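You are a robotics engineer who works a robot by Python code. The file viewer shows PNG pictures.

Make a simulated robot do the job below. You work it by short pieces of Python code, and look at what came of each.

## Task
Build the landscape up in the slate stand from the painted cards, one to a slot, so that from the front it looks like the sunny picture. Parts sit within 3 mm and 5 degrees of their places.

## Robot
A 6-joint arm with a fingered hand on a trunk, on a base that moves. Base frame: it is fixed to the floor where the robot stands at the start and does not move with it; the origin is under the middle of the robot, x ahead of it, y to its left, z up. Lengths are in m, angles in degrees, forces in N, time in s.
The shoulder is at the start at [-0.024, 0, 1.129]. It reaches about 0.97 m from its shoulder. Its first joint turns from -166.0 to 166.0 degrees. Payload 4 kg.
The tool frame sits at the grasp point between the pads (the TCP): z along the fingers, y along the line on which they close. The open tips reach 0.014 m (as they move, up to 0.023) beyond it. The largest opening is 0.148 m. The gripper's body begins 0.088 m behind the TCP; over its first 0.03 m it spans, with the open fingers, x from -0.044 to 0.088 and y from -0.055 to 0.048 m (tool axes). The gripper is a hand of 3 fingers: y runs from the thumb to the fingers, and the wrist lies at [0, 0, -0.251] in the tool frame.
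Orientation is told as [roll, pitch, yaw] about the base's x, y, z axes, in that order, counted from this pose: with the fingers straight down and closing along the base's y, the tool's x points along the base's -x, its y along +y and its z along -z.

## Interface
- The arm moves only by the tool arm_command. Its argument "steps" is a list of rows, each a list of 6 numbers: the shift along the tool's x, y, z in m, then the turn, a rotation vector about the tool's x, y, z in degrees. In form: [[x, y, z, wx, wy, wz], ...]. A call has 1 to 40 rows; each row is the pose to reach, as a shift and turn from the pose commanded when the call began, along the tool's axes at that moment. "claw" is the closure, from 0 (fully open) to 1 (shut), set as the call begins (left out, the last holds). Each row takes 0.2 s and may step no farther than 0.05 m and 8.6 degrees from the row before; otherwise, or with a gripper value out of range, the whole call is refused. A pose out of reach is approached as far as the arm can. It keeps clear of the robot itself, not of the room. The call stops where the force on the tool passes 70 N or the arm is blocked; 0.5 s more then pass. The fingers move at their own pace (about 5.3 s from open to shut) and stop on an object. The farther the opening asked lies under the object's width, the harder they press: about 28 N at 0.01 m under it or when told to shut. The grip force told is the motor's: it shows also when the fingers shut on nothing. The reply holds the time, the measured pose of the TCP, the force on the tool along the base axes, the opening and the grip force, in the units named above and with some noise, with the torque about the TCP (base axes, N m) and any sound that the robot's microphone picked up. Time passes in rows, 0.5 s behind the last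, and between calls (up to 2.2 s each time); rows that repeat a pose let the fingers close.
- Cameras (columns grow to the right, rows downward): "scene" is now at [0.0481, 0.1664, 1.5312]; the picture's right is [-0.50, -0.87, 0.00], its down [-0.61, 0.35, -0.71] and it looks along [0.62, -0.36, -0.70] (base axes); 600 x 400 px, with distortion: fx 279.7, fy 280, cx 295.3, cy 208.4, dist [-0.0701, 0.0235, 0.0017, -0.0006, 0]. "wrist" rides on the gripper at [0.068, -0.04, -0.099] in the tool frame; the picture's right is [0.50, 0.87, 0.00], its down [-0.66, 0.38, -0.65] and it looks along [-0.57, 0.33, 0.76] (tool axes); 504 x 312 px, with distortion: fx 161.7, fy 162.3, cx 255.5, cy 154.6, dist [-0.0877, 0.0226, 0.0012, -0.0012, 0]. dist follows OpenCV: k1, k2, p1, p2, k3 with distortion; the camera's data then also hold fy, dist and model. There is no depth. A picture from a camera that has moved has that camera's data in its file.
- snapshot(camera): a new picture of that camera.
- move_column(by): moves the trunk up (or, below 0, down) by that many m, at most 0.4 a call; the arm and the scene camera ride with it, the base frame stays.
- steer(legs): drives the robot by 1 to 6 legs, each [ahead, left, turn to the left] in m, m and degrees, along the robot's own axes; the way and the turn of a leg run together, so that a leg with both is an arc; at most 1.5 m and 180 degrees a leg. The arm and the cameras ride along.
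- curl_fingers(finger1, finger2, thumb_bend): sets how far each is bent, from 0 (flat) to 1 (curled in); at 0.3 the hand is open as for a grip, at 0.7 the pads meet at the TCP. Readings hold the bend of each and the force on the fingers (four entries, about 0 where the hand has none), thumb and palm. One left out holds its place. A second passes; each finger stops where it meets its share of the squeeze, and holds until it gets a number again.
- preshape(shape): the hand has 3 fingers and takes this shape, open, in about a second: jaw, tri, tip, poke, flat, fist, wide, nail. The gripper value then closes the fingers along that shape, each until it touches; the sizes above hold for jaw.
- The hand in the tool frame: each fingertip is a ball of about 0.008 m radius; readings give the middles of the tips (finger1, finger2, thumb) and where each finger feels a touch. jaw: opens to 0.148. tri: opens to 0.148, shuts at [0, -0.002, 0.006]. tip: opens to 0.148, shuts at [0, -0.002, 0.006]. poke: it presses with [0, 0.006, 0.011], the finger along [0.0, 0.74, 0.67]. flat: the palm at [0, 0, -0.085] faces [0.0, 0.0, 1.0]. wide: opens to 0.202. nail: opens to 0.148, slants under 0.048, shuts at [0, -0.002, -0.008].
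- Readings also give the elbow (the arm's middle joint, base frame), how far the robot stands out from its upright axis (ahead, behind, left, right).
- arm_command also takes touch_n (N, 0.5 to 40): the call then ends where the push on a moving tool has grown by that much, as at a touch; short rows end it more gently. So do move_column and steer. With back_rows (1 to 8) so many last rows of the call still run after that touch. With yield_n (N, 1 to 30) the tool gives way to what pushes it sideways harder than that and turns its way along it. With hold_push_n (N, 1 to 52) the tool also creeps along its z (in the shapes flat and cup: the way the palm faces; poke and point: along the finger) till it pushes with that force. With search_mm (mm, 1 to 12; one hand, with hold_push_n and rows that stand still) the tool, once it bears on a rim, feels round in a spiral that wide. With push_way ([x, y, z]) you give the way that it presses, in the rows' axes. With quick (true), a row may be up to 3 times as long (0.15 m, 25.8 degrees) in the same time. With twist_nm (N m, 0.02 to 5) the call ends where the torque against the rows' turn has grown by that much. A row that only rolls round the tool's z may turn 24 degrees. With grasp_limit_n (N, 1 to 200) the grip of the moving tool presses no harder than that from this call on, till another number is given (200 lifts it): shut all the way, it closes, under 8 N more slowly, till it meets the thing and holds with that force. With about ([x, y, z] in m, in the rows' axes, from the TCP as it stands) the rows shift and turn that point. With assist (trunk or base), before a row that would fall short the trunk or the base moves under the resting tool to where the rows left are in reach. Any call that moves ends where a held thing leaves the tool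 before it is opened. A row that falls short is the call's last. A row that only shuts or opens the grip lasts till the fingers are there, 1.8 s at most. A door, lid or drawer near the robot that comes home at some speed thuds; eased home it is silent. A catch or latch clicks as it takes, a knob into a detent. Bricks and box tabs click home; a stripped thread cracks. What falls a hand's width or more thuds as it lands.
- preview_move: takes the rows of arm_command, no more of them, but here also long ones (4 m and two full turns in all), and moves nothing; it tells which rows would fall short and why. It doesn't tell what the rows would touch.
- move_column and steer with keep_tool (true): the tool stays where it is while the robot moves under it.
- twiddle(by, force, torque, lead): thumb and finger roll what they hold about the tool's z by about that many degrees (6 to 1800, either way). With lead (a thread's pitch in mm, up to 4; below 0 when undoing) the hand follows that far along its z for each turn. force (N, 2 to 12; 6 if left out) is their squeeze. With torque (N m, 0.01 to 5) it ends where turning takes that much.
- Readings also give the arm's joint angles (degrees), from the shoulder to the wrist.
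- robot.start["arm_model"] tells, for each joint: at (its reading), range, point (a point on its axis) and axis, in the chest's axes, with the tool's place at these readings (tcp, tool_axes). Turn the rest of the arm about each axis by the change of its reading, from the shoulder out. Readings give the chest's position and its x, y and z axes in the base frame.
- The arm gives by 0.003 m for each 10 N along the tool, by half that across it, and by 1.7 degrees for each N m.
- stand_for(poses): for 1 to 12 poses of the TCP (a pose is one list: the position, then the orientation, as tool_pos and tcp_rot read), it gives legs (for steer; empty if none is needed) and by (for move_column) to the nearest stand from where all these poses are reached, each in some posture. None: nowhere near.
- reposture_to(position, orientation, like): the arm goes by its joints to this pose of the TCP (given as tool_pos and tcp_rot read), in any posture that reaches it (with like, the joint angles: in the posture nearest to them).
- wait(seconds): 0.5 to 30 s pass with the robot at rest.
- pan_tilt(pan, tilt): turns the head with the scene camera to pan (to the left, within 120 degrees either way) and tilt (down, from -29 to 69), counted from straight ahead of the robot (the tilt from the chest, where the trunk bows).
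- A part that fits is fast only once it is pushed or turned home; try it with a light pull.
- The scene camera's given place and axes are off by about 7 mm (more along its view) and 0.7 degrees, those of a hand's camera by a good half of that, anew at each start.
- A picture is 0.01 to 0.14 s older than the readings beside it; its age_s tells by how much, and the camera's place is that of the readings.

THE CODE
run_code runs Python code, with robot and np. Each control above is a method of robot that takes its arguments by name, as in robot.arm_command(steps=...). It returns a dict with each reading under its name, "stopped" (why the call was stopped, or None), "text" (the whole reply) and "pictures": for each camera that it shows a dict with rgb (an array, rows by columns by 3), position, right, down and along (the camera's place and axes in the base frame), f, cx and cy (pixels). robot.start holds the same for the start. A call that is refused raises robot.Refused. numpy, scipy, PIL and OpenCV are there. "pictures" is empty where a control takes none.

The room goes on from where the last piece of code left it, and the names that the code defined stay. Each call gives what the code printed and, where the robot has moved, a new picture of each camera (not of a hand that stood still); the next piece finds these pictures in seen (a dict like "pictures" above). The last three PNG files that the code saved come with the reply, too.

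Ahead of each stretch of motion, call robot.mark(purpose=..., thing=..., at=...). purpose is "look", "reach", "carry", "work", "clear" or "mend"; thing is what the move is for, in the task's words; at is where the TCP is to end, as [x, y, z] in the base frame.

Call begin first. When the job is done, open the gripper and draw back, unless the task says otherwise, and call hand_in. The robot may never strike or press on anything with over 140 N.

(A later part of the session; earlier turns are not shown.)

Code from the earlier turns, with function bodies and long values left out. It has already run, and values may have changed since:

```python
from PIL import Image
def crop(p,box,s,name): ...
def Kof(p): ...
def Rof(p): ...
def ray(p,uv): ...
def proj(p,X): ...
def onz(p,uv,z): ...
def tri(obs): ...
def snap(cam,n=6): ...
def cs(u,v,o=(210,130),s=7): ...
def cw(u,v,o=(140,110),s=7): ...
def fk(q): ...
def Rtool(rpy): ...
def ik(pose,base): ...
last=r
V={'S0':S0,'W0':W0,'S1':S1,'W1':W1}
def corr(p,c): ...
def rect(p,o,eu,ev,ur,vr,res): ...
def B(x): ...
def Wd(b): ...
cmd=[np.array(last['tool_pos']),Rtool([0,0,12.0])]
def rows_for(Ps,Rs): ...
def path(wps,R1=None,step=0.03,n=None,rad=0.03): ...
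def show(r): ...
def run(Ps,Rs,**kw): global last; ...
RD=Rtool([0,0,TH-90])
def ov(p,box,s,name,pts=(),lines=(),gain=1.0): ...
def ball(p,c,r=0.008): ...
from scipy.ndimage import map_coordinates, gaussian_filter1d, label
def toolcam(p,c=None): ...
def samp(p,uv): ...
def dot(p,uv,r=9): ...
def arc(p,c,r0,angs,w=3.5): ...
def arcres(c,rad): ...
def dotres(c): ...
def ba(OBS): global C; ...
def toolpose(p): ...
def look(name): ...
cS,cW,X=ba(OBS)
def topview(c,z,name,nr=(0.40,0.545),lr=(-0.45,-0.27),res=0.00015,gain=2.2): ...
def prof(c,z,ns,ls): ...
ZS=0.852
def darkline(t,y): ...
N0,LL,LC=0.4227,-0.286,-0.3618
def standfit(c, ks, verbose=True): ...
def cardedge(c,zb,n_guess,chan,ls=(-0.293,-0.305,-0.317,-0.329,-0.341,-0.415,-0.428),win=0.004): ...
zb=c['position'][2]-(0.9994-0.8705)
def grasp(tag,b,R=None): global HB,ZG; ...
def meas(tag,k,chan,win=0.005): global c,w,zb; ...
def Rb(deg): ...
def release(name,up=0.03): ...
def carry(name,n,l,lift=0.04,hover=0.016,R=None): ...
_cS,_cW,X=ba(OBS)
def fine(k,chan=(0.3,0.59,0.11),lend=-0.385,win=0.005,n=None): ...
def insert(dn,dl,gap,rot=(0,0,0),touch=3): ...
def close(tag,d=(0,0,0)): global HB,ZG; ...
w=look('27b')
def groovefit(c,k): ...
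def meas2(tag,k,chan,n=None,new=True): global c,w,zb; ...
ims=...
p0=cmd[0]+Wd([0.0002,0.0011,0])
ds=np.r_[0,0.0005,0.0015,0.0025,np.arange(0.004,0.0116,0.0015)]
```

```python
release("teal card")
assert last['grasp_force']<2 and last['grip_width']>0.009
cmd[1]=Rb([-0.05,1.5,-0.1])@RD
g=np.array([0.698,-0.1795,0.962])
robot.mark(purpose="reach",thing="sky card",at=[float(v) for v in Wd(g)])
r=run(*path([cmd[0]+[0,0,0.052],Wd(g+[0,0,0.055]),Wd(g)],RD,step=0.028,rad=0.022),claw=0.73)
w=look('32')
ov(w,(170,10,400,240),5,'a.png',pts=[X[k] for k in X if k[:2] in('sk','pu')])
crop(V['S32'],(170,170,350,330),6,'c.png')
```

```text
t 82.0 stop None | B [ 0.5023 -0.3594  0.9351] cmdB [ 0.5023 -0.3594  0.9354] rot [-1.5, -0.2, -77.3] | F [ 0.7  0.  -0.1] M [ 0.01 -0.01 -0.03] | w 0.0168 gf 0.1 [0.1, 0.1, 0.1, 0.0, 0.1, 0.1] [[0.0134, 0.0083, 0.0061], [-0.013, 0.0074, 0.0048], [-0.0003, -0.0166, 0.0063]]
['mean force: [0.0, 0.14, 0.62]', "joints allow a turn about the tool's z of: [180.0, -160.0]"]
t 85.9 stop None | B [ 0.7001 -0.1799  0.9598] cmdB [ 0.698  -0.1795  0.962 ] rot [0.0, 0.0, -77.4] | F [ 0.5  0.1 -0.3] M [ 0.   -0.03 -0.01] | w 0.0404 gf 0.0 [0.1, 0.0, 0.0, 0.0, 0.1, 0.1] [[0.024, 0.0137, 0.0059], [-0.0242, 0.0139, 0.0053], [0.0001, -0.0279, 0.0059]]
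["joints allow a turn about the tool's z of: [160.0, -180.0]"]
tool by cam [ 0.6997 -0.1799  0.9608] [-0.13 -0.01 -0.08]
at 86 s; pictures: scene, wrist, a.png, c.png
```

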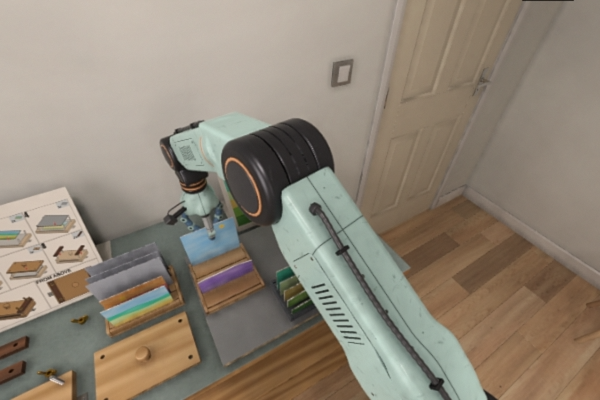

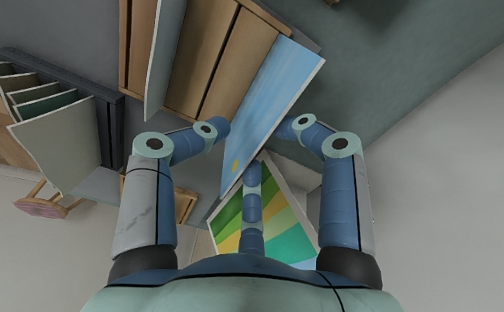

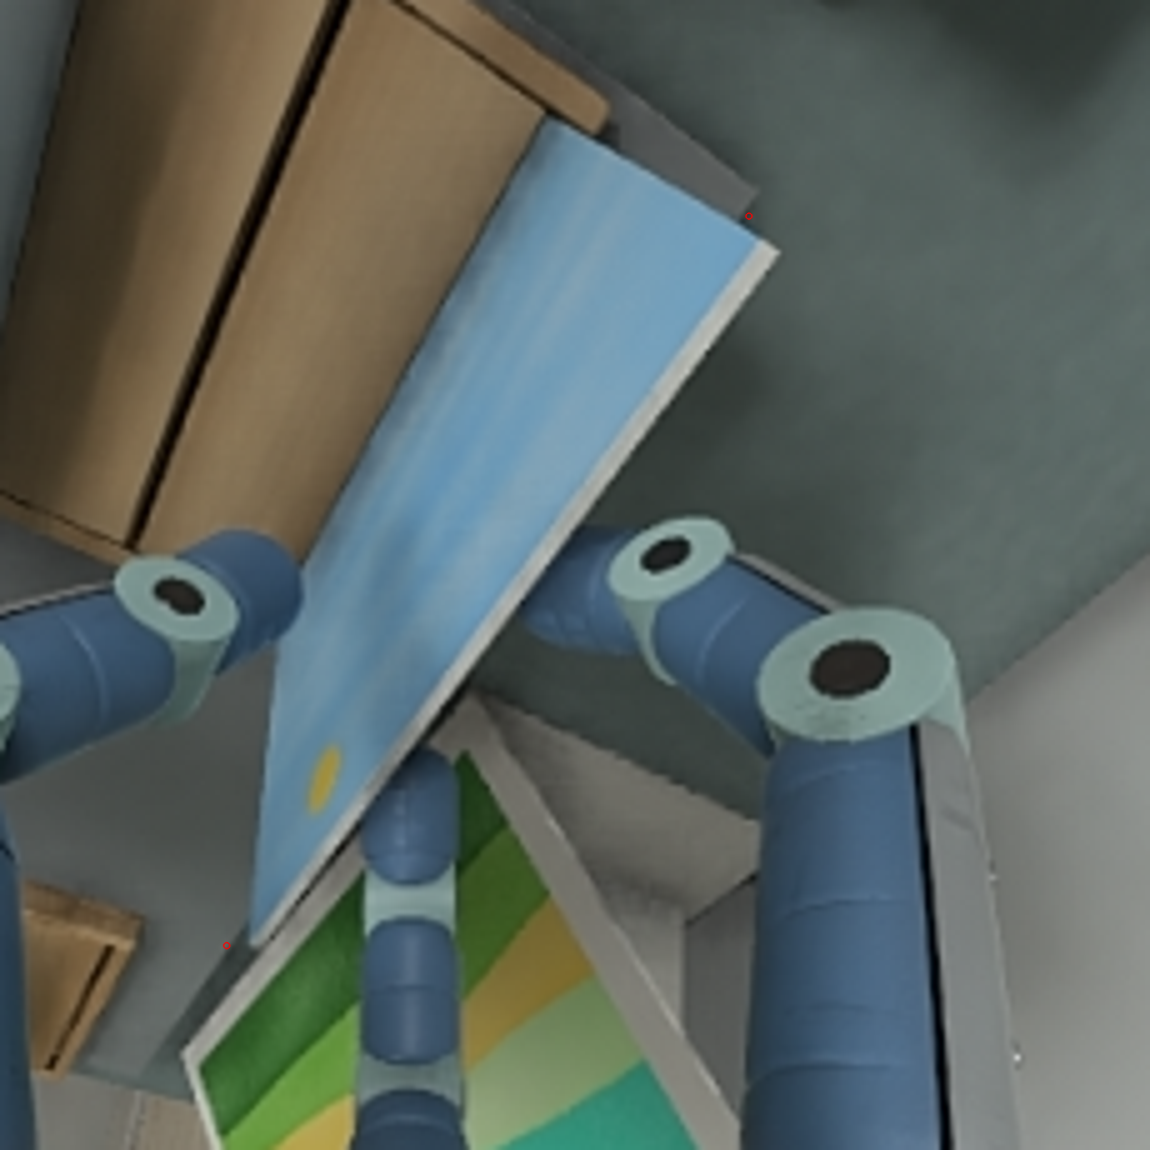

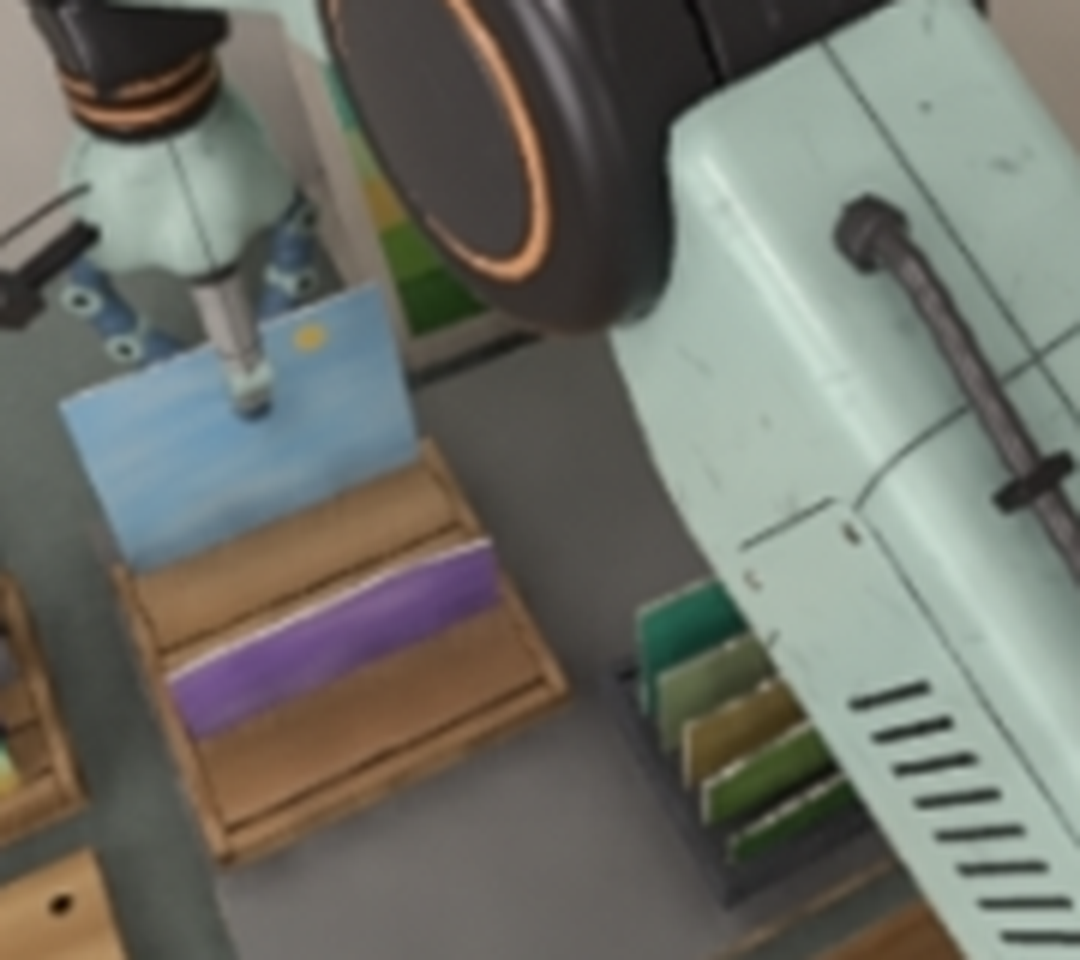

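```python
names=['dg','green','yel','pale','teal','sky']
def ideal(k,lc=-0.3605):
    n=N0+0.02*k-0.0003;zl=X[names[k]+' TL'][2]+0.004;zr=X[names[k]+' TR'][2]+0.004
    return [Wd([n,lc+0.075,ZS]),Wd([n,lc+0.075,zl]),Wd([n,lc-0.075,zr]),Wd([n,lc-0.075,ZS])]
pts=[p for k in range(5) for p in ideal(k)]+[ideal(5)[0]]
ov(w,(0,40,140,210),6,'a.png',pts=pts,gain=1.6)
ov(corr(V['S32'],cS),(265,255,325,325),13,'b.png',pts=pts,gain=1.5)
print('sky TL',B(onz(w,cs(770,245,(170,10),5),0.9665)),'TR',B(onz(w,cs(254,948,(170,10),5),0.9665)))
print('slot front edge',B(onz(w,cs(545,118,(170,10),5),0.848)),B(onz(w,cs(310,560,(170,10),5),0.848)))
print('slot 3 centre',B(onz(w,cs(335,10,(170,10),5),0.848)),B(onz(w,cs(135,540,(170,10),5),0.848)))
w31=corr(V['W31'],cW)
for nm,uv in [('yel',(430,40)),('pale',(544,104)),('teal',(724,231))]:
    print(nm,B(onz(w31,cs(*uv,(170,10),5),X[nm+' TL'][2]+0.004)))
```

```text
sky TL [ 0.702  -0.1043  0.9665] TR [ 0.7026 -0.2517  0.9665]
slot front edge [ 0.6899 -0.1056  0.848 ] [ 0.6914 -0.2315  0.848 ]
slot 3 centre [ 0.6419 -0.1113  0.848 ] [ 0.6432 -0.2508  0.848 ]
yel [ 0.4638 -0.2855  0.8969]
pale [ 0.4798 -0.2843  0.9129]
teal [ 0.5003 -0.2844  0.938 ]
at 86 s; pictures: a.png, b.png
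```

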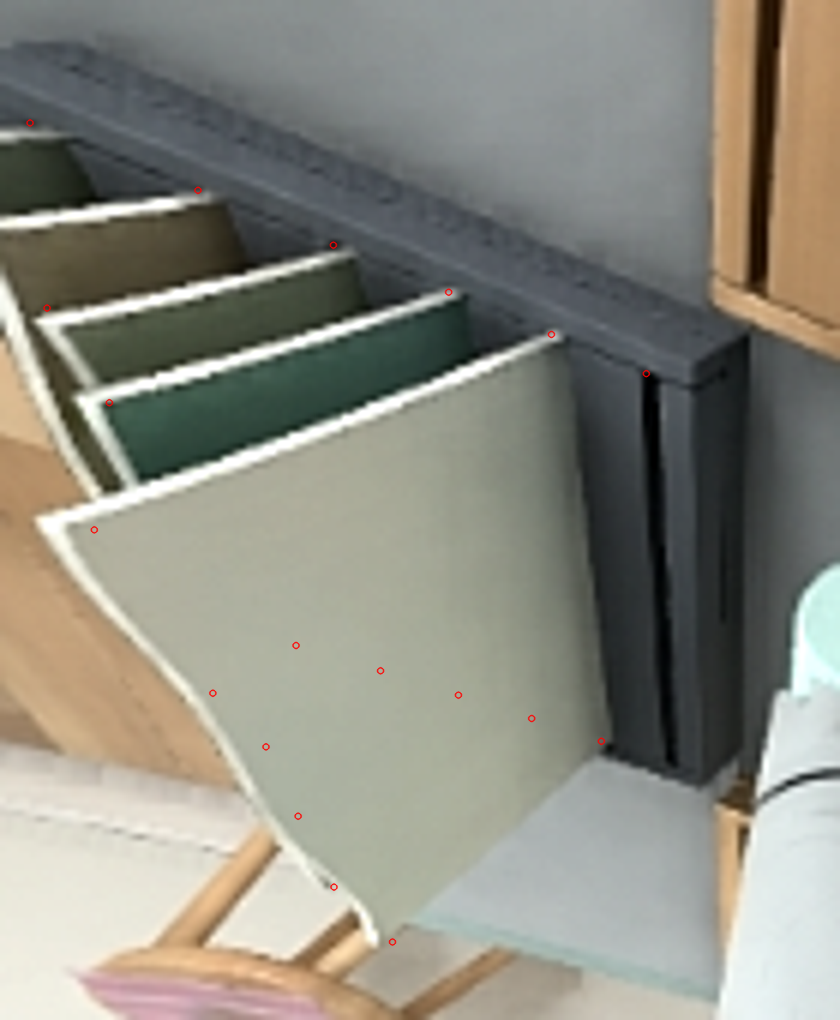

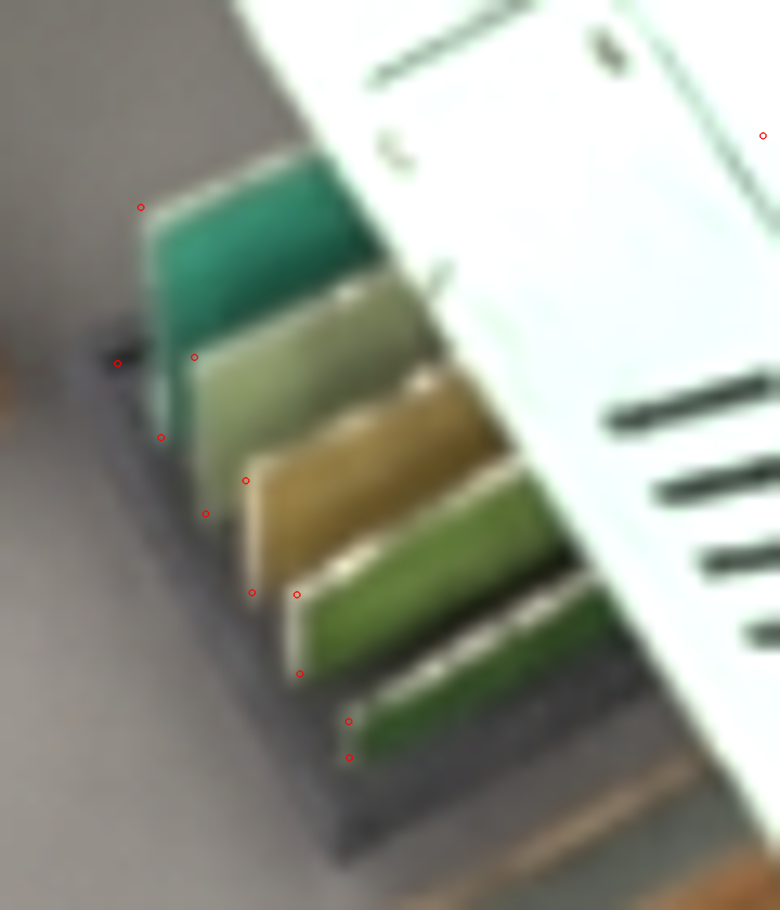

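```python
def topline(c,n0,z,ls,win=0.012):
    o=[]
    for l0 in ls:
        ns=n0+np.arange(-win,win,.0001);I=prof(c,z,ns,np.linspace(l0-.004,l0+.004,20)).mean(1).min(1);I=gaussian_filter1d(I,10);o.append(ns[I.argmax()])
    return (np.array(o)*1e3).round(1)
for nm,n0,z,ls,vs in [('purple',0.592,0.898,[-0.11,-0.118],['W11','W12','W19','W20','W21']),('red',0.643,0.908,[-0.472,-0.48],['W2','W3','W5','W15','W16','W26','W27b']),('teal rack',0.69,0.934,[-0.472,-0.48],['W2','W5','W15','W16','W26']),
 ('dg',N0,0.868,[-0.292,-0.30],['W13','W14','W17','W18']),('green',N0+.02,0.8855,[-0.292,-0.30],['W14','W17','W18','W22','W25','W28','W31']),('yel',N0+.04,0.897,[-0.292,-0.30],['W18','W22','W23','W24','W25','W28','W29','W30','W31']),('pale',N0+.06,0.913,[-0.292,-0.30],['W25','W28','W29','W30','W31'])]:
    print(nm,[(v,topline(corr(V[v],cW),n0,z,ls).tolist()) for v in vs])
ims=[np.array(Image.fromarray(V[t]['rgb']).crop((172,210,242,245)).resize((490,245),Image.BICUBIC)) for t in ['S1','S5','S10','S14','S18','S22','S26','S31','S32']]
Image.fromarray(np.vstack([np.hstack(ims[i:i+3]) for i in (0,3,6)])).save('a.png')
for t in ['S0','S1','S2','S5','S10','S14','S15','S18','S22','S25','S26','S28','S31']:
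    cc=corr(V[t],cS);ns=np.arange(0.68,0.72,.0001);I=prof(cc,0.9665,ns,np.linspace(-0.11,-0.21,80)).mean(1)[:,2];print(t,round(ns[gaussian_filter1d(I,10,order=1).argmin()]*1e3,1),end='; ')
def onl(p,uv,l):
    d=B(ray(p,uv));o=B(p['position']);return o+d*(l-o[1])/d[1]
print()
for nm,a,b in [('teal',(40,519),(562,338)),('pale',(78,400),(462,294)),('yel',(38,322),(352,250))]:
    A,Bb=onl(w,cs(*a,(0,40),6),-0.2853),onl(w,cs(*b,(0,40),6),-0.2853);print(nm,A,Bb,np.degrees(np.arctan2((A-Bb)[0],(A-Bb)[2])))
```

```text
purple [('W11', [591.2, 592.0]), ('W12', [592.2, 593.3]), ('W19', [592.5, 592.4]), ('W20', [592.5, 592.4]), ('W21', [591.6, 591.5])]
red [('W2', [643.5, 644.1]), ('W3', [647.4, 648.6]), ('W5', [644.8, 645.6]), ('W15', [645.3, 645.8]), ('W16', [644.8, 645.2]), ('W26', [642.5, 642.5]), ('W27b', [643.1, 643.1])]
teal rack [('W2', [687.6, 687.3]), ('W5', [689.2, 689.0]), ('W15', [689.5, 689.2]), ('W16', [688.9, 688.8]), ('W26', [686.2, 686.1])]
dg [('W13', [424.0, 424.0]), ('W14', [422.6, 422.7]), ('W17', [422.8, 422.8]), ('W18', [422.2, 422.2])]
green [('W14', [441.8, 442.1]), ('W17', [442.7, 442.8]), ('W18', [442.2, 442.3]), ('W22', [443.0, 443.0]), ('W25', [442.0, 442.0]), ('W28', [443.3, 443.1]), ('W31', [443.2, 443.0])]
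yel [('W18', [462.8, 462.7]), ('W22', [460.5, 460.5]), ('W23', [461.7, 461.7]), ('W24', [460.1, 460.1]), ('W25', [459.6, 459.6]), ('W28', [463.0, 463.1]), ('W29', [462.2, 462.2]), ('W30', [462.2, 462.3]), ('W31', [462.9, 462.9])]
pale [('W25', [479.3, 479.3]), ('W28', [480.0, 480.0]), ('W29', [479.2, 479.2]), ('W30', [479.4, 479.4]), ('W31', [479.8, 479.8])]
S0 699.7; S1 700.6; S2 700.7; S5 700.9; S10 701.2; S14 702.1; S15 702.2; S18 702.8; S22 704.1; S25 704.4; S26 704.4; S28 704.4; S31 704.5; 
teal [ 0.4981 -0.2853  0.9389] [ 0.5046 -0.2853  0.852 ] -4.22219534512652
pale [ 0.4807 -0.2853  0.9145] [ 0.4842 -0.2853  0.8511] -3.213767892250736
yel [ 0.465  -0.2853  0.9009] [ 0.465  -0.2853  0.8514] -0.07314024667839308
at 86 s; pictures: a.png
```

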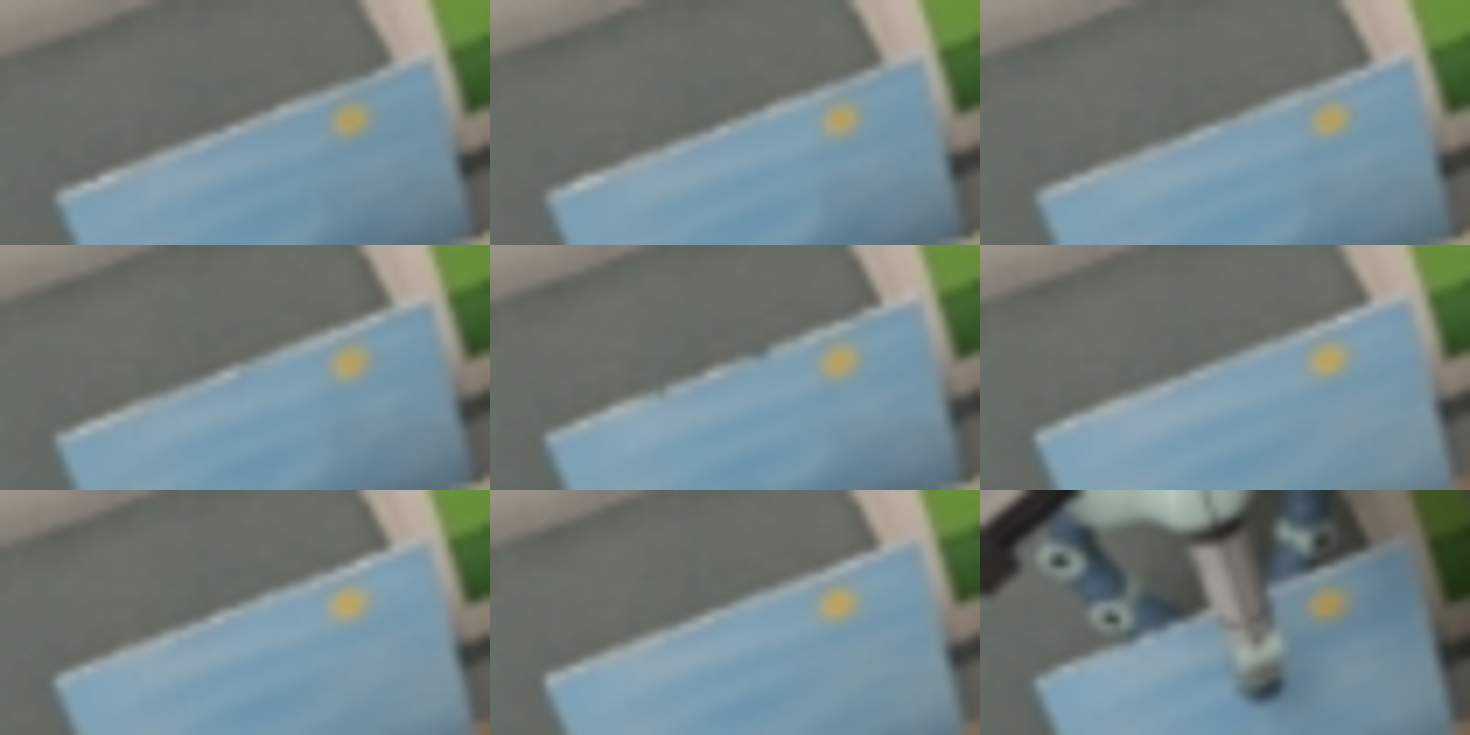

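```python
z1=last['tool_pos'][2]
Ps,Rs=path([cmd[0]+Wd([-0.0052,0.0015,0])],n=6)
r=run(Ps+[Ps[-1]]*2,Rs+[Rs[-1]]*2,claw=1.0,grasp_limit_n=15)
w=look('33');ZG=np.mean([z1,r['tool_pos'][2],toolpose(V['W33'])[0][2]]);HB=ZG-0.836;print('HB',HB)
ov(w,(170,10,370,220),5,'c.png')
assert r['grasp_force']>10 and r['finger forces'][4]>6 and 0.001<r['grip_width']<0.008
r=carry("sky card",0.5245,-0.3603,lift=0.092,hover=0.024)
dn,dy=meas2('34',5,(0.3,0.59,0.11))
```

```text
t 89.8 stop None | B [ 0.6945 -0.1781  0.9599] cmdB [ 0.6928 -0.178   0.962 ] rot [0.0, 0.0, -77.4] | F [ 0.2 -0.4 -0.1] M [0.   0.   0.02] | w 0.0028 gf 14.9 [0.0, 14.9, 0.0, 0.0, 13.9, 0.0] [[0.0056, 0.0038, 0.005], [-0.0045, 0.0036, 0.0047], [0.0003, -0.0098, 0.0052]]
['mean force: [-0.19, -0.59, 0.23]', 'touch: [-, [-0.002, 0.0011, 0.0046], [0.0004, -0.0047, 0.0045]]', "joints allow a turn about the tool's z of: [160.0, -180.0]"]
tool by cam [ 0.6948 -0.1787  0.96  ] [-0.13 -0.01 -0.12]
HB 0.12388600435286423
t 95.0 stop None | B [ 0.525  -0.359   0.9863] cmdB [ 0.5245 -0.3603  0.986 ] rot [0.0, 0.0, -77.4] | F [ 0.2 -0.3 -0.5] M [-0.01  0.01  0.  ] | w 0.0029 gf 15.4 [0.1, 15.3, 0.1, 0.1, 14.5, 0.1] [[0.0056, 0.0038, 0.005], [-0.0045, 0.0036, 0.0047], [0.0003, -0.0098, 0.0052]]
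['touch: [-, [-0.0016, 0.0006, 0.0064], [0.0002, -0.0038, 0.0051]]', "joints allow a turn about the tool's z of: [180.0, -160.0]"]
tool by cam [ 0.5262 -0.3586  0.9852] [-0.03 -0.07 -0.09]
groove [-283.6 -287.  -283.7 -283.6 -283.6 -283.5] front edge [521.3 521.2 521.4 521.6 521.5 521.6 521.5 521.9 522. ] [18. 14. 10.  8.  7.  4.  6.  2.  5.] shift -0.0007202871411150502 -0.0016999999999993132
zb 0.8618763325064964 cam [ 0.489  -0.2892  1.0859]
[[-294.   -302.   -310.   -318.   -326.   -334.   -342.   -350.   -358.   -366.   -374.   -382.  ]
 [ 521.4   521.3   521.4   521.5   521.4   521.5   521.5   521.8   521.7   521.7   521.6   521.5 ]
 [  29.41   27.81   24.83   21.86   20.06   17.7    16.37   12.71   11.33   10.93   12.31   10.2 ]]
dn needed mm -0.4092569930068066 yaw needed -0.2028390795698747
at 95 s; pictures: scene, wrist, c.png, a.png, b.png
```

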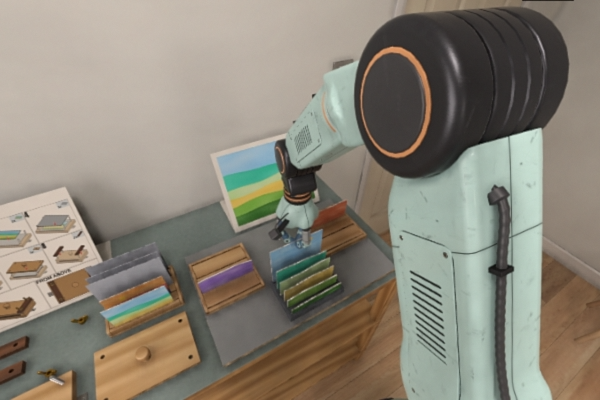

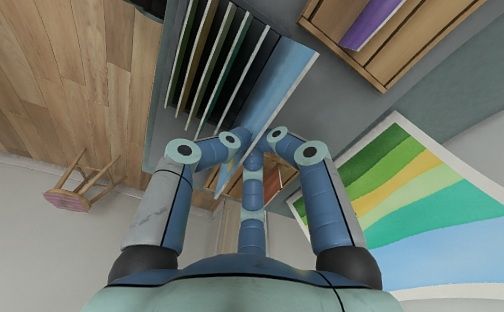

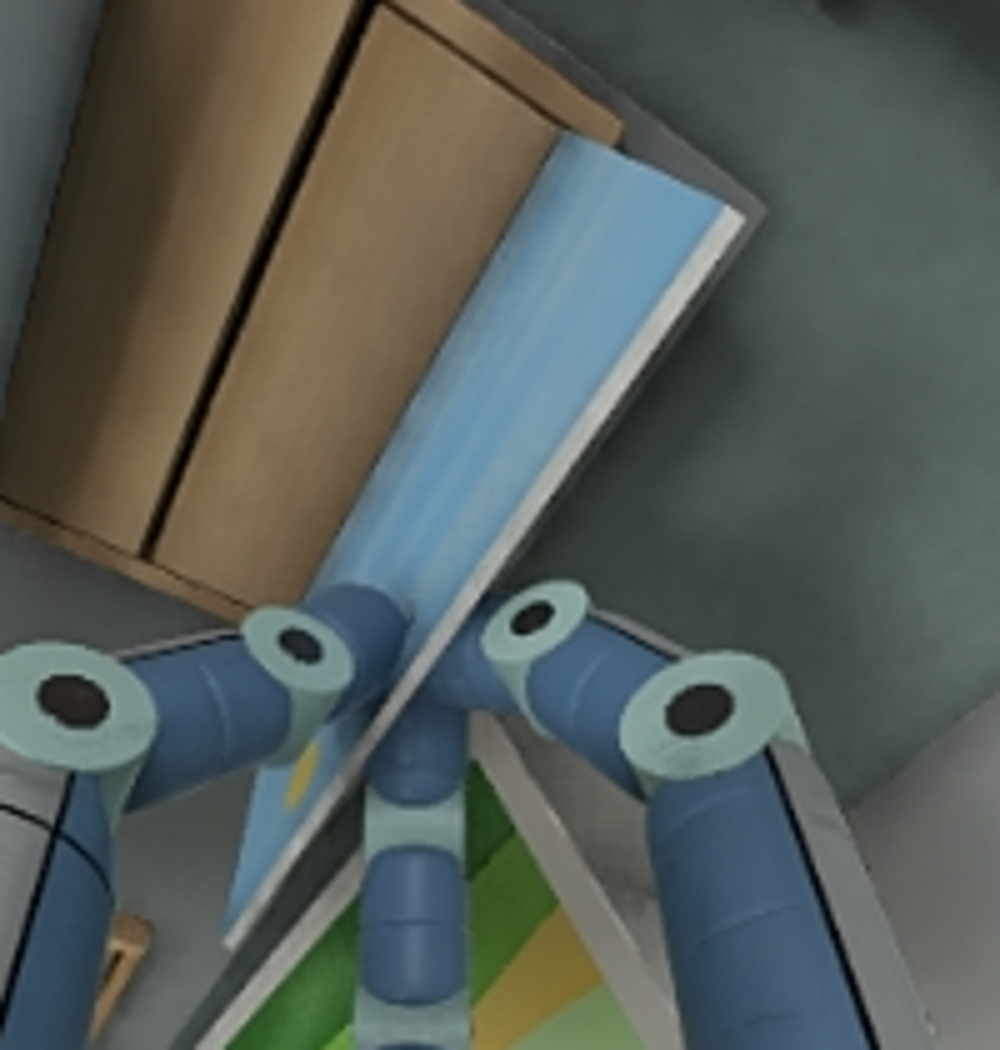

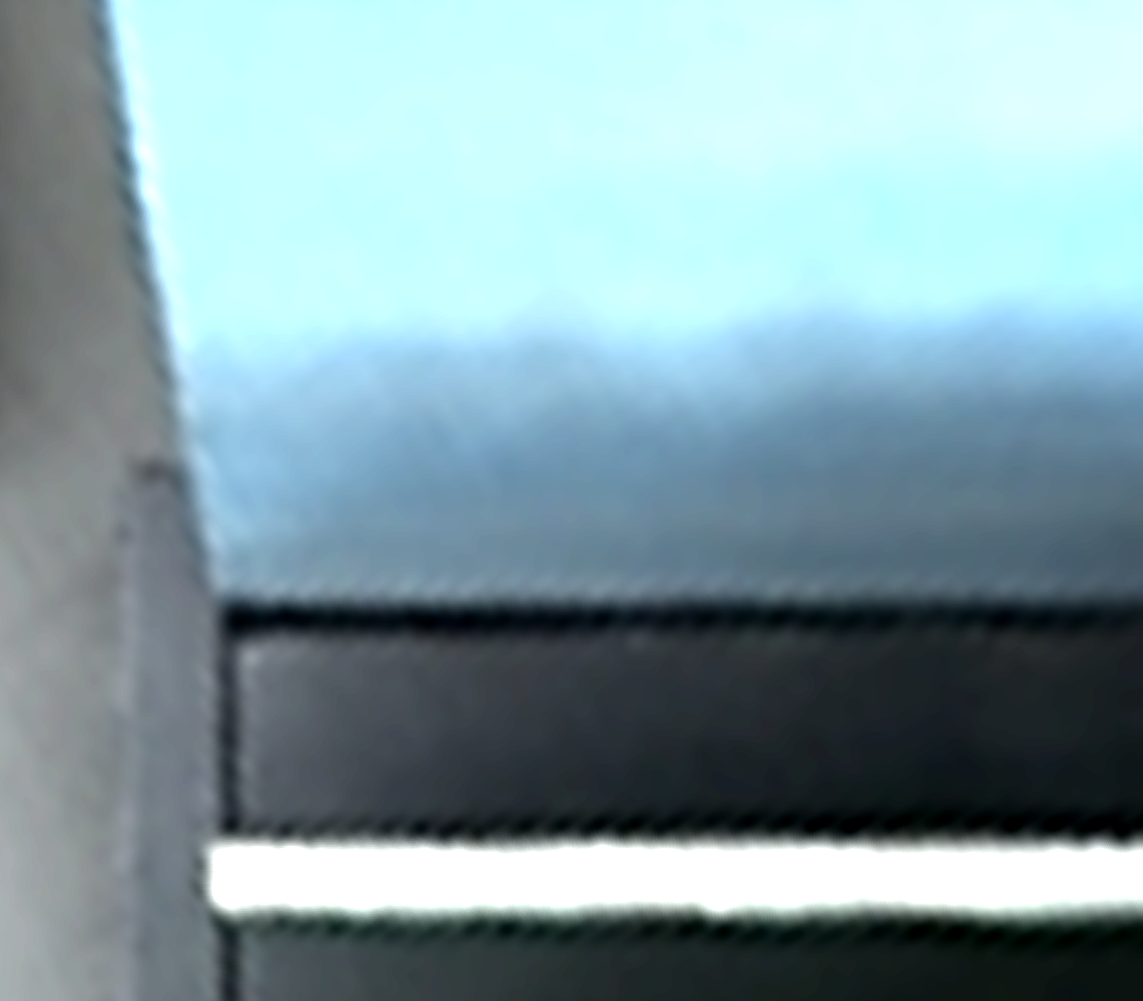

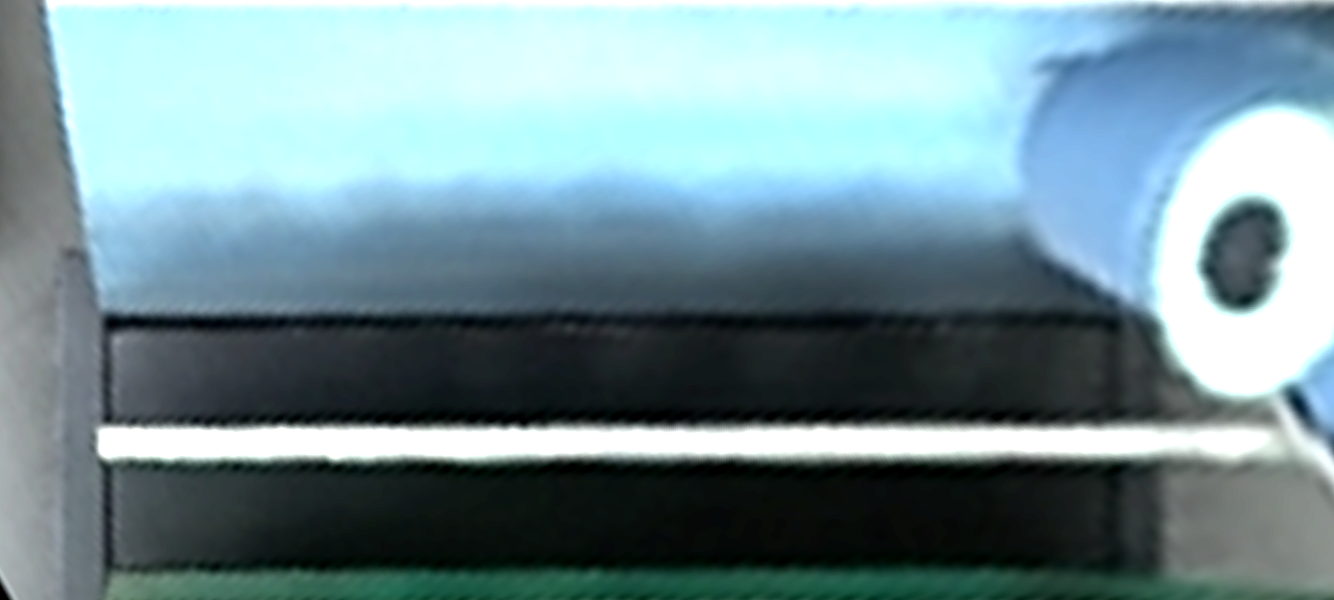

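```python
r=insert(0.0,-0.0011,zb-ZS)
meas2('35',5,(0.3,0.59,0.11));ov(w,(170,10,370,220),5,'c.png',gain=1.3);print('expected seat z',ZG+0.004)
```

```text
t 98.6 stop stopped in row 16: the force on the tool changed by as much as was asked; the commanded pose now lies on the row's line, as far along as the tool got | B [ 0.525  -0.3619  0.9656] cmdB [ 0.525  -0.3619  0.9656] rot [0.0, 0.0, -77.4] | F [-0.2  0.5  1.2] M [-0.04 -0.   -0.02] | w 0.0023 gf 15.3 [0.0, 0.0, 0.0, 0.1, 14.2, 0.0] [[0.0056, 0.0038, 0.005], [-0.0045, 0.0036, 0.0047], [0.0003, -0.0098, 0.0052]]
['touch: [-, -, [0.0002, -0.0037, 0.0051]]', "joints allow a turn about the tool's z of: [180.0, -160.0]", "stopped in row 16: the force on the tool changed by as much as was asked; the commanded pose now lies on the row's line, as far along as the tool got"]
tool by cam [ 0.5244 -0.3614  0.9645] [-0.07  0.03 -0.22]
groove [-284.2 -284.2 -284.3 -284.2 -284.1] front edge [518.2 518.  518.  517.8 517.9 517.7 517.7 517.7 517.7] [ 3.  1.  1.  0.  0. -0. -0. -0. -0.] shift 0.00248276209518028 -0.0010999999999993793
zb 0.8411729095912461 cam [ 0.4909 -0.2913  1.0652]
[[-294.   -302.   -310.   -318.   -326.   -334.   -342.   -350.   -358.   -366.   -374.   -382.  ]
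 [ 522.6   522.5   522.5   522.5   522.6   522.5   522.5   522.7   522.6   522.6   522.6   522.6 ]
 [  18.46   19.46   18.88   16.06   14.23   14.12   12.59   10.68    9.6     8.16    9.06    8.77]]
dn needed mm -1.3916317016314679 yaw needed -0.06010046802075887
expected seat z 0.9638860043528642
at 99 s; pictures: scene, wrist, a.png, b.png, c.png
```

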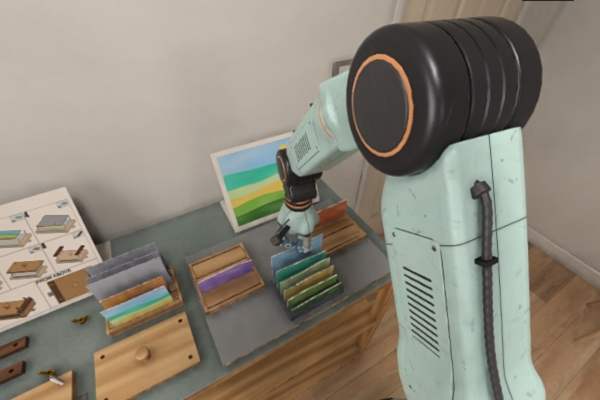

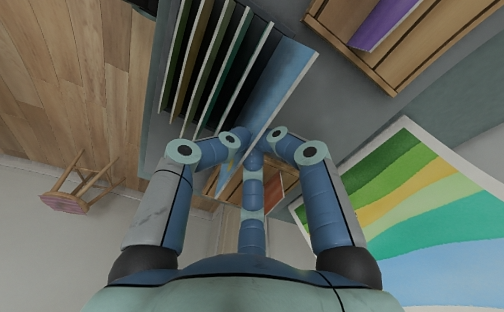

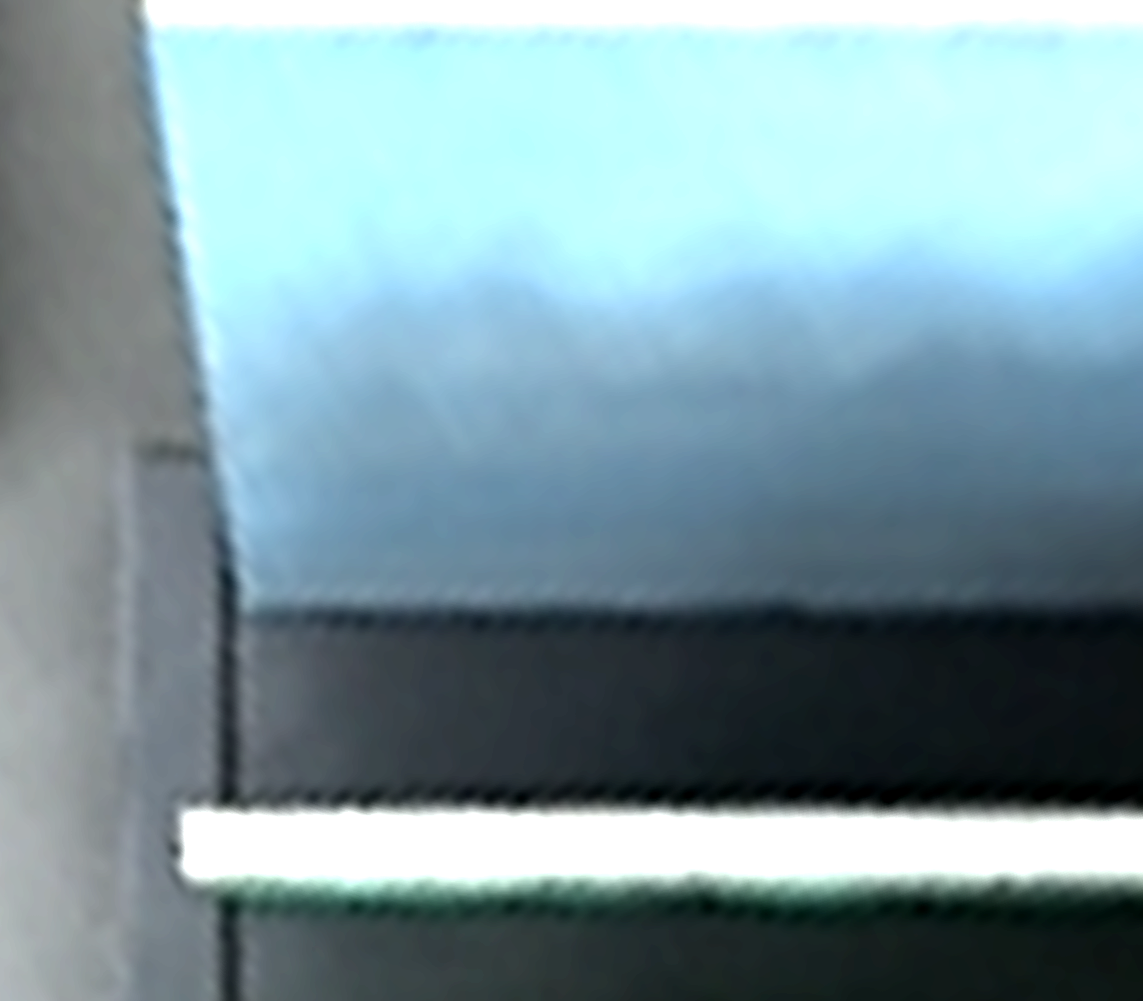

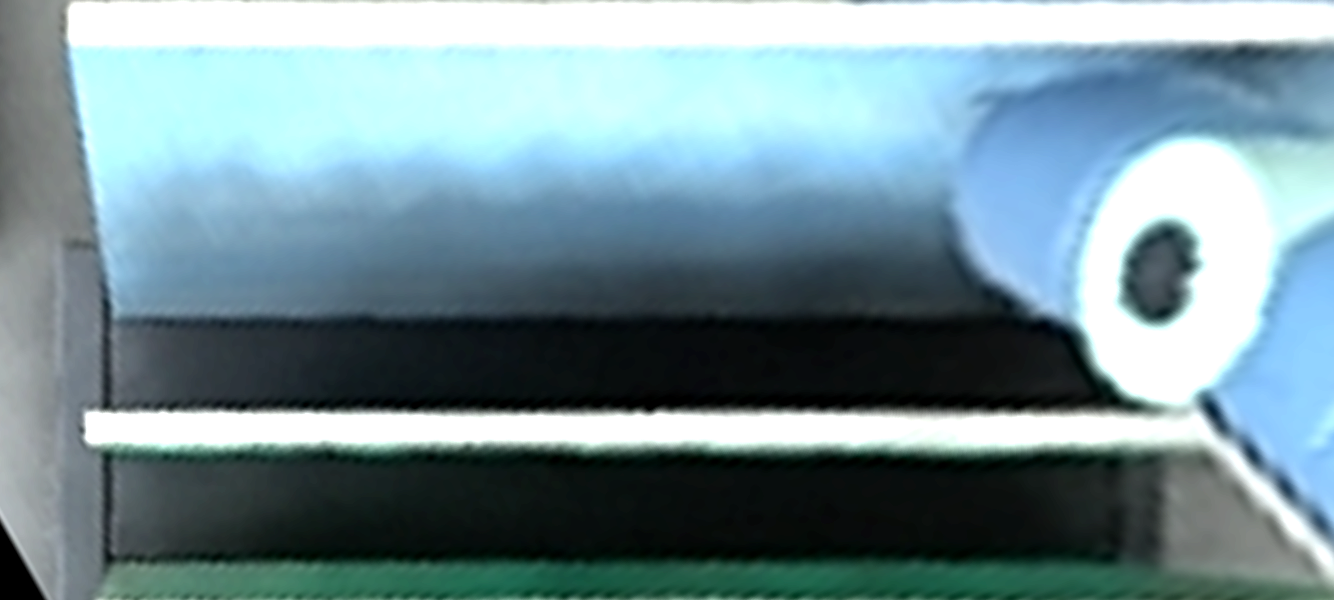

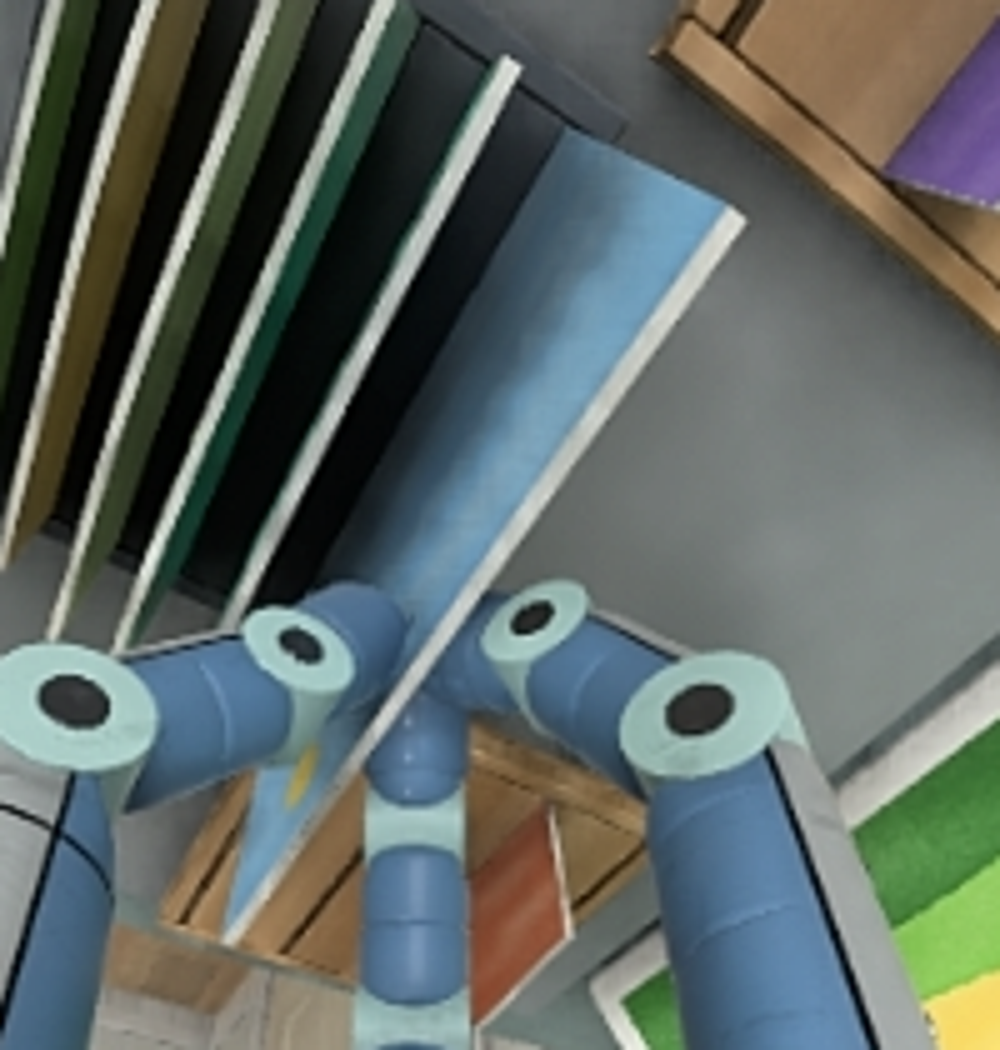

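```python
def leans(w,ks=(2,3,4,5)):
    c=dict(w);e=cardedge(c,ZS,0.521,(.3,.59,.11),ls=np.arange(-0.294,-0.33,-0.008),win=0.004)
    d=0.5209-np.median(e[:,1])/1e3;c['position']=c['position']+Wd([d,-0.0012,0]);print('shift',d)
    for k in ks:
        z=X[names[k]+' TL'][2]+0.004;t=topline(c,N0+0.02*k,z,[-0.293,-0.301],win=0.011).mean()/1e3
        print(names[k],'top off mm',round((t-N0-0.02*k)*1e3,1),'lean',round(np.degrees(np.arctan2(t-N0-0.02*k,z-0.846)),2))
    return c
c=leans(w)
for v in ['W34']:
    cc=corr(V[v],cW);cc['position']=cc['position']+Wd([-0.0007,-0.0017,0])
    print([(names[k],topline(cc,N0+0.02*k,X[names[k]+' TL'][2]+0.004,[-0.293,-0.301],win=0.011)) for k in range(5)])
```

```text
[[-294.   -302.   -310.   -318.   -326.  ]
 [ 519.8   519.8   519.8   519.8   519.8 ]
 [  18.8    19.46   18.57   15.74   13.98]]
shift 0.0010999999999999899
yel top off mm 0.0 lean 0.06
pale top off mm -2.8 lean -2.4
teal top off mm -4.5 lean -2.8
sky top off mm 0.3 lean 0.12
[('dg', array([419. , 421.2])), ('green', array([442.1, 443. ])), ('yel', array([462.9, 463. ])), ('pale', array([480.1, 480.1])), ('teal', array([498.3, 498.3]))]
at 99 s; pictures: none, as the robot has not moved
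```

```python
p=cmd[0].copy()
robot.mark(purpose="carry",thing="sky card",at=[float(v) for v in p+Wd([0.0024,0,-0.0003])])
Ps=[p+Wd(d) for d in [(0.0008,0,0.0014),(0.002,0,0.0018),(0.0024,0,0.001),(0.0024,0,-0.0003)]]
r=run(Ps,[cmd[1]]*4)
w=look('36');c=leans(w)
```

```text
t 99.8 stop None | B [ 0.5278 -0.3605  0.9656] cmdB [ 0.5274 -0.3619  0.9653] rot [0.0, 0.0, -77.4] | F [-0.1 -0.4  0.5] M [0.01 0.02 0.03] | w 0.0025 gf 14.7 [0.1, 0.1, 0.0, 0.0, 14.3, 0.0] [[0.0056, 0.0038, 0.005], [-0.0045, 0.0036, 0.0047], [0.0003, -0.0098, 0.0052]]
['touch: [-, -, [0.0, -0.0041, 0.0054]]', "joints allow a turn about the tool's z of: [180.0, -160.0]"]
tool by cam [ 0.5265 -0.3611  0.9644] [-0.05 -0.09 -0.16]
[[-294.   -302.   -310.   -318.   -326.  ]
 [ 520.5   520.4   520.4   520.3   520.2 ]
 [  19.56   18.94   17.87   14.9    13.64]]
shift 0.000500000000000056
yel top off mm 0.0 lean 0.06
pale top off mm -2.9 lean -2.44
teal top off mm -4.6 lean -2.86
sky top off mm 1.7 lean 0.78
at 100 s; pictures: scene, wrist
```

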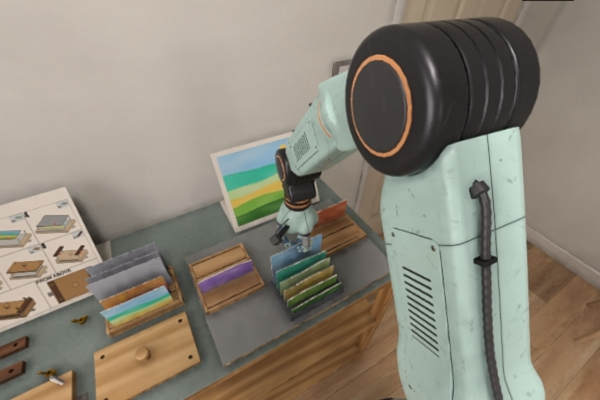

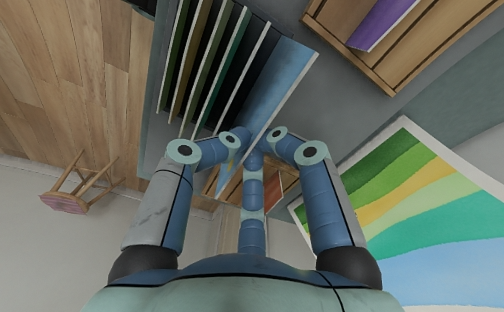

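```python
robot.mark(purpose="clear",thing="sky card",at=[float(v) for v in Wd([0.40,-0.47,1.09])])
r=run([cmd[0].copy()],[cmd[1]],claw=0.72)
w=look('37');c=leans(w)
ov(w,(150,0,370,220),5,'a.png',gain=1.3)
```

```text
t 101.0 stop None | B [ 0.5277 -0.3603  0.9653] cmdB [ 0.5274 -0.3619  0.9653] rot [0.0, 0.0, -77.4] | F [ 0.5 -0.4  0.2] M [ 0.03 -0.01  0.01] | w 0.041 gf 0.2 [0.0, 0.1, 0.1, 0.0, 0.0, 0.0] [[0.0242, 0.0138, 0.0058], [-0.024, 0.0139, 0.0061], [0.0006, -0.0295, 0.0059]]
['mean force: [0.03, -0.48, 0.26]', "joints allow a turn about the tool's z of: [180.0, -160.0]"]
tool by cam [ 0.5264 -0.3608  0.9641] [-0.05 -0.11 -0.16]
[[-294.   -302.   -310.   -318.   -326.  ]
 [ 520.1   520.1   520.1   520.2   520.1 ]
 [  19.17   20.33   19.47   17.39   15.03]]
shift 0.0008000000000000229
yel top off mm 0.3 lean 0.39
pale top off mm -2.5 lean -2.14
teal top off mm -4.3 lean -2.68
sky top off mm -5.1 lean -2.35
at 101 s; pictures: scene, wrist, a.png
```

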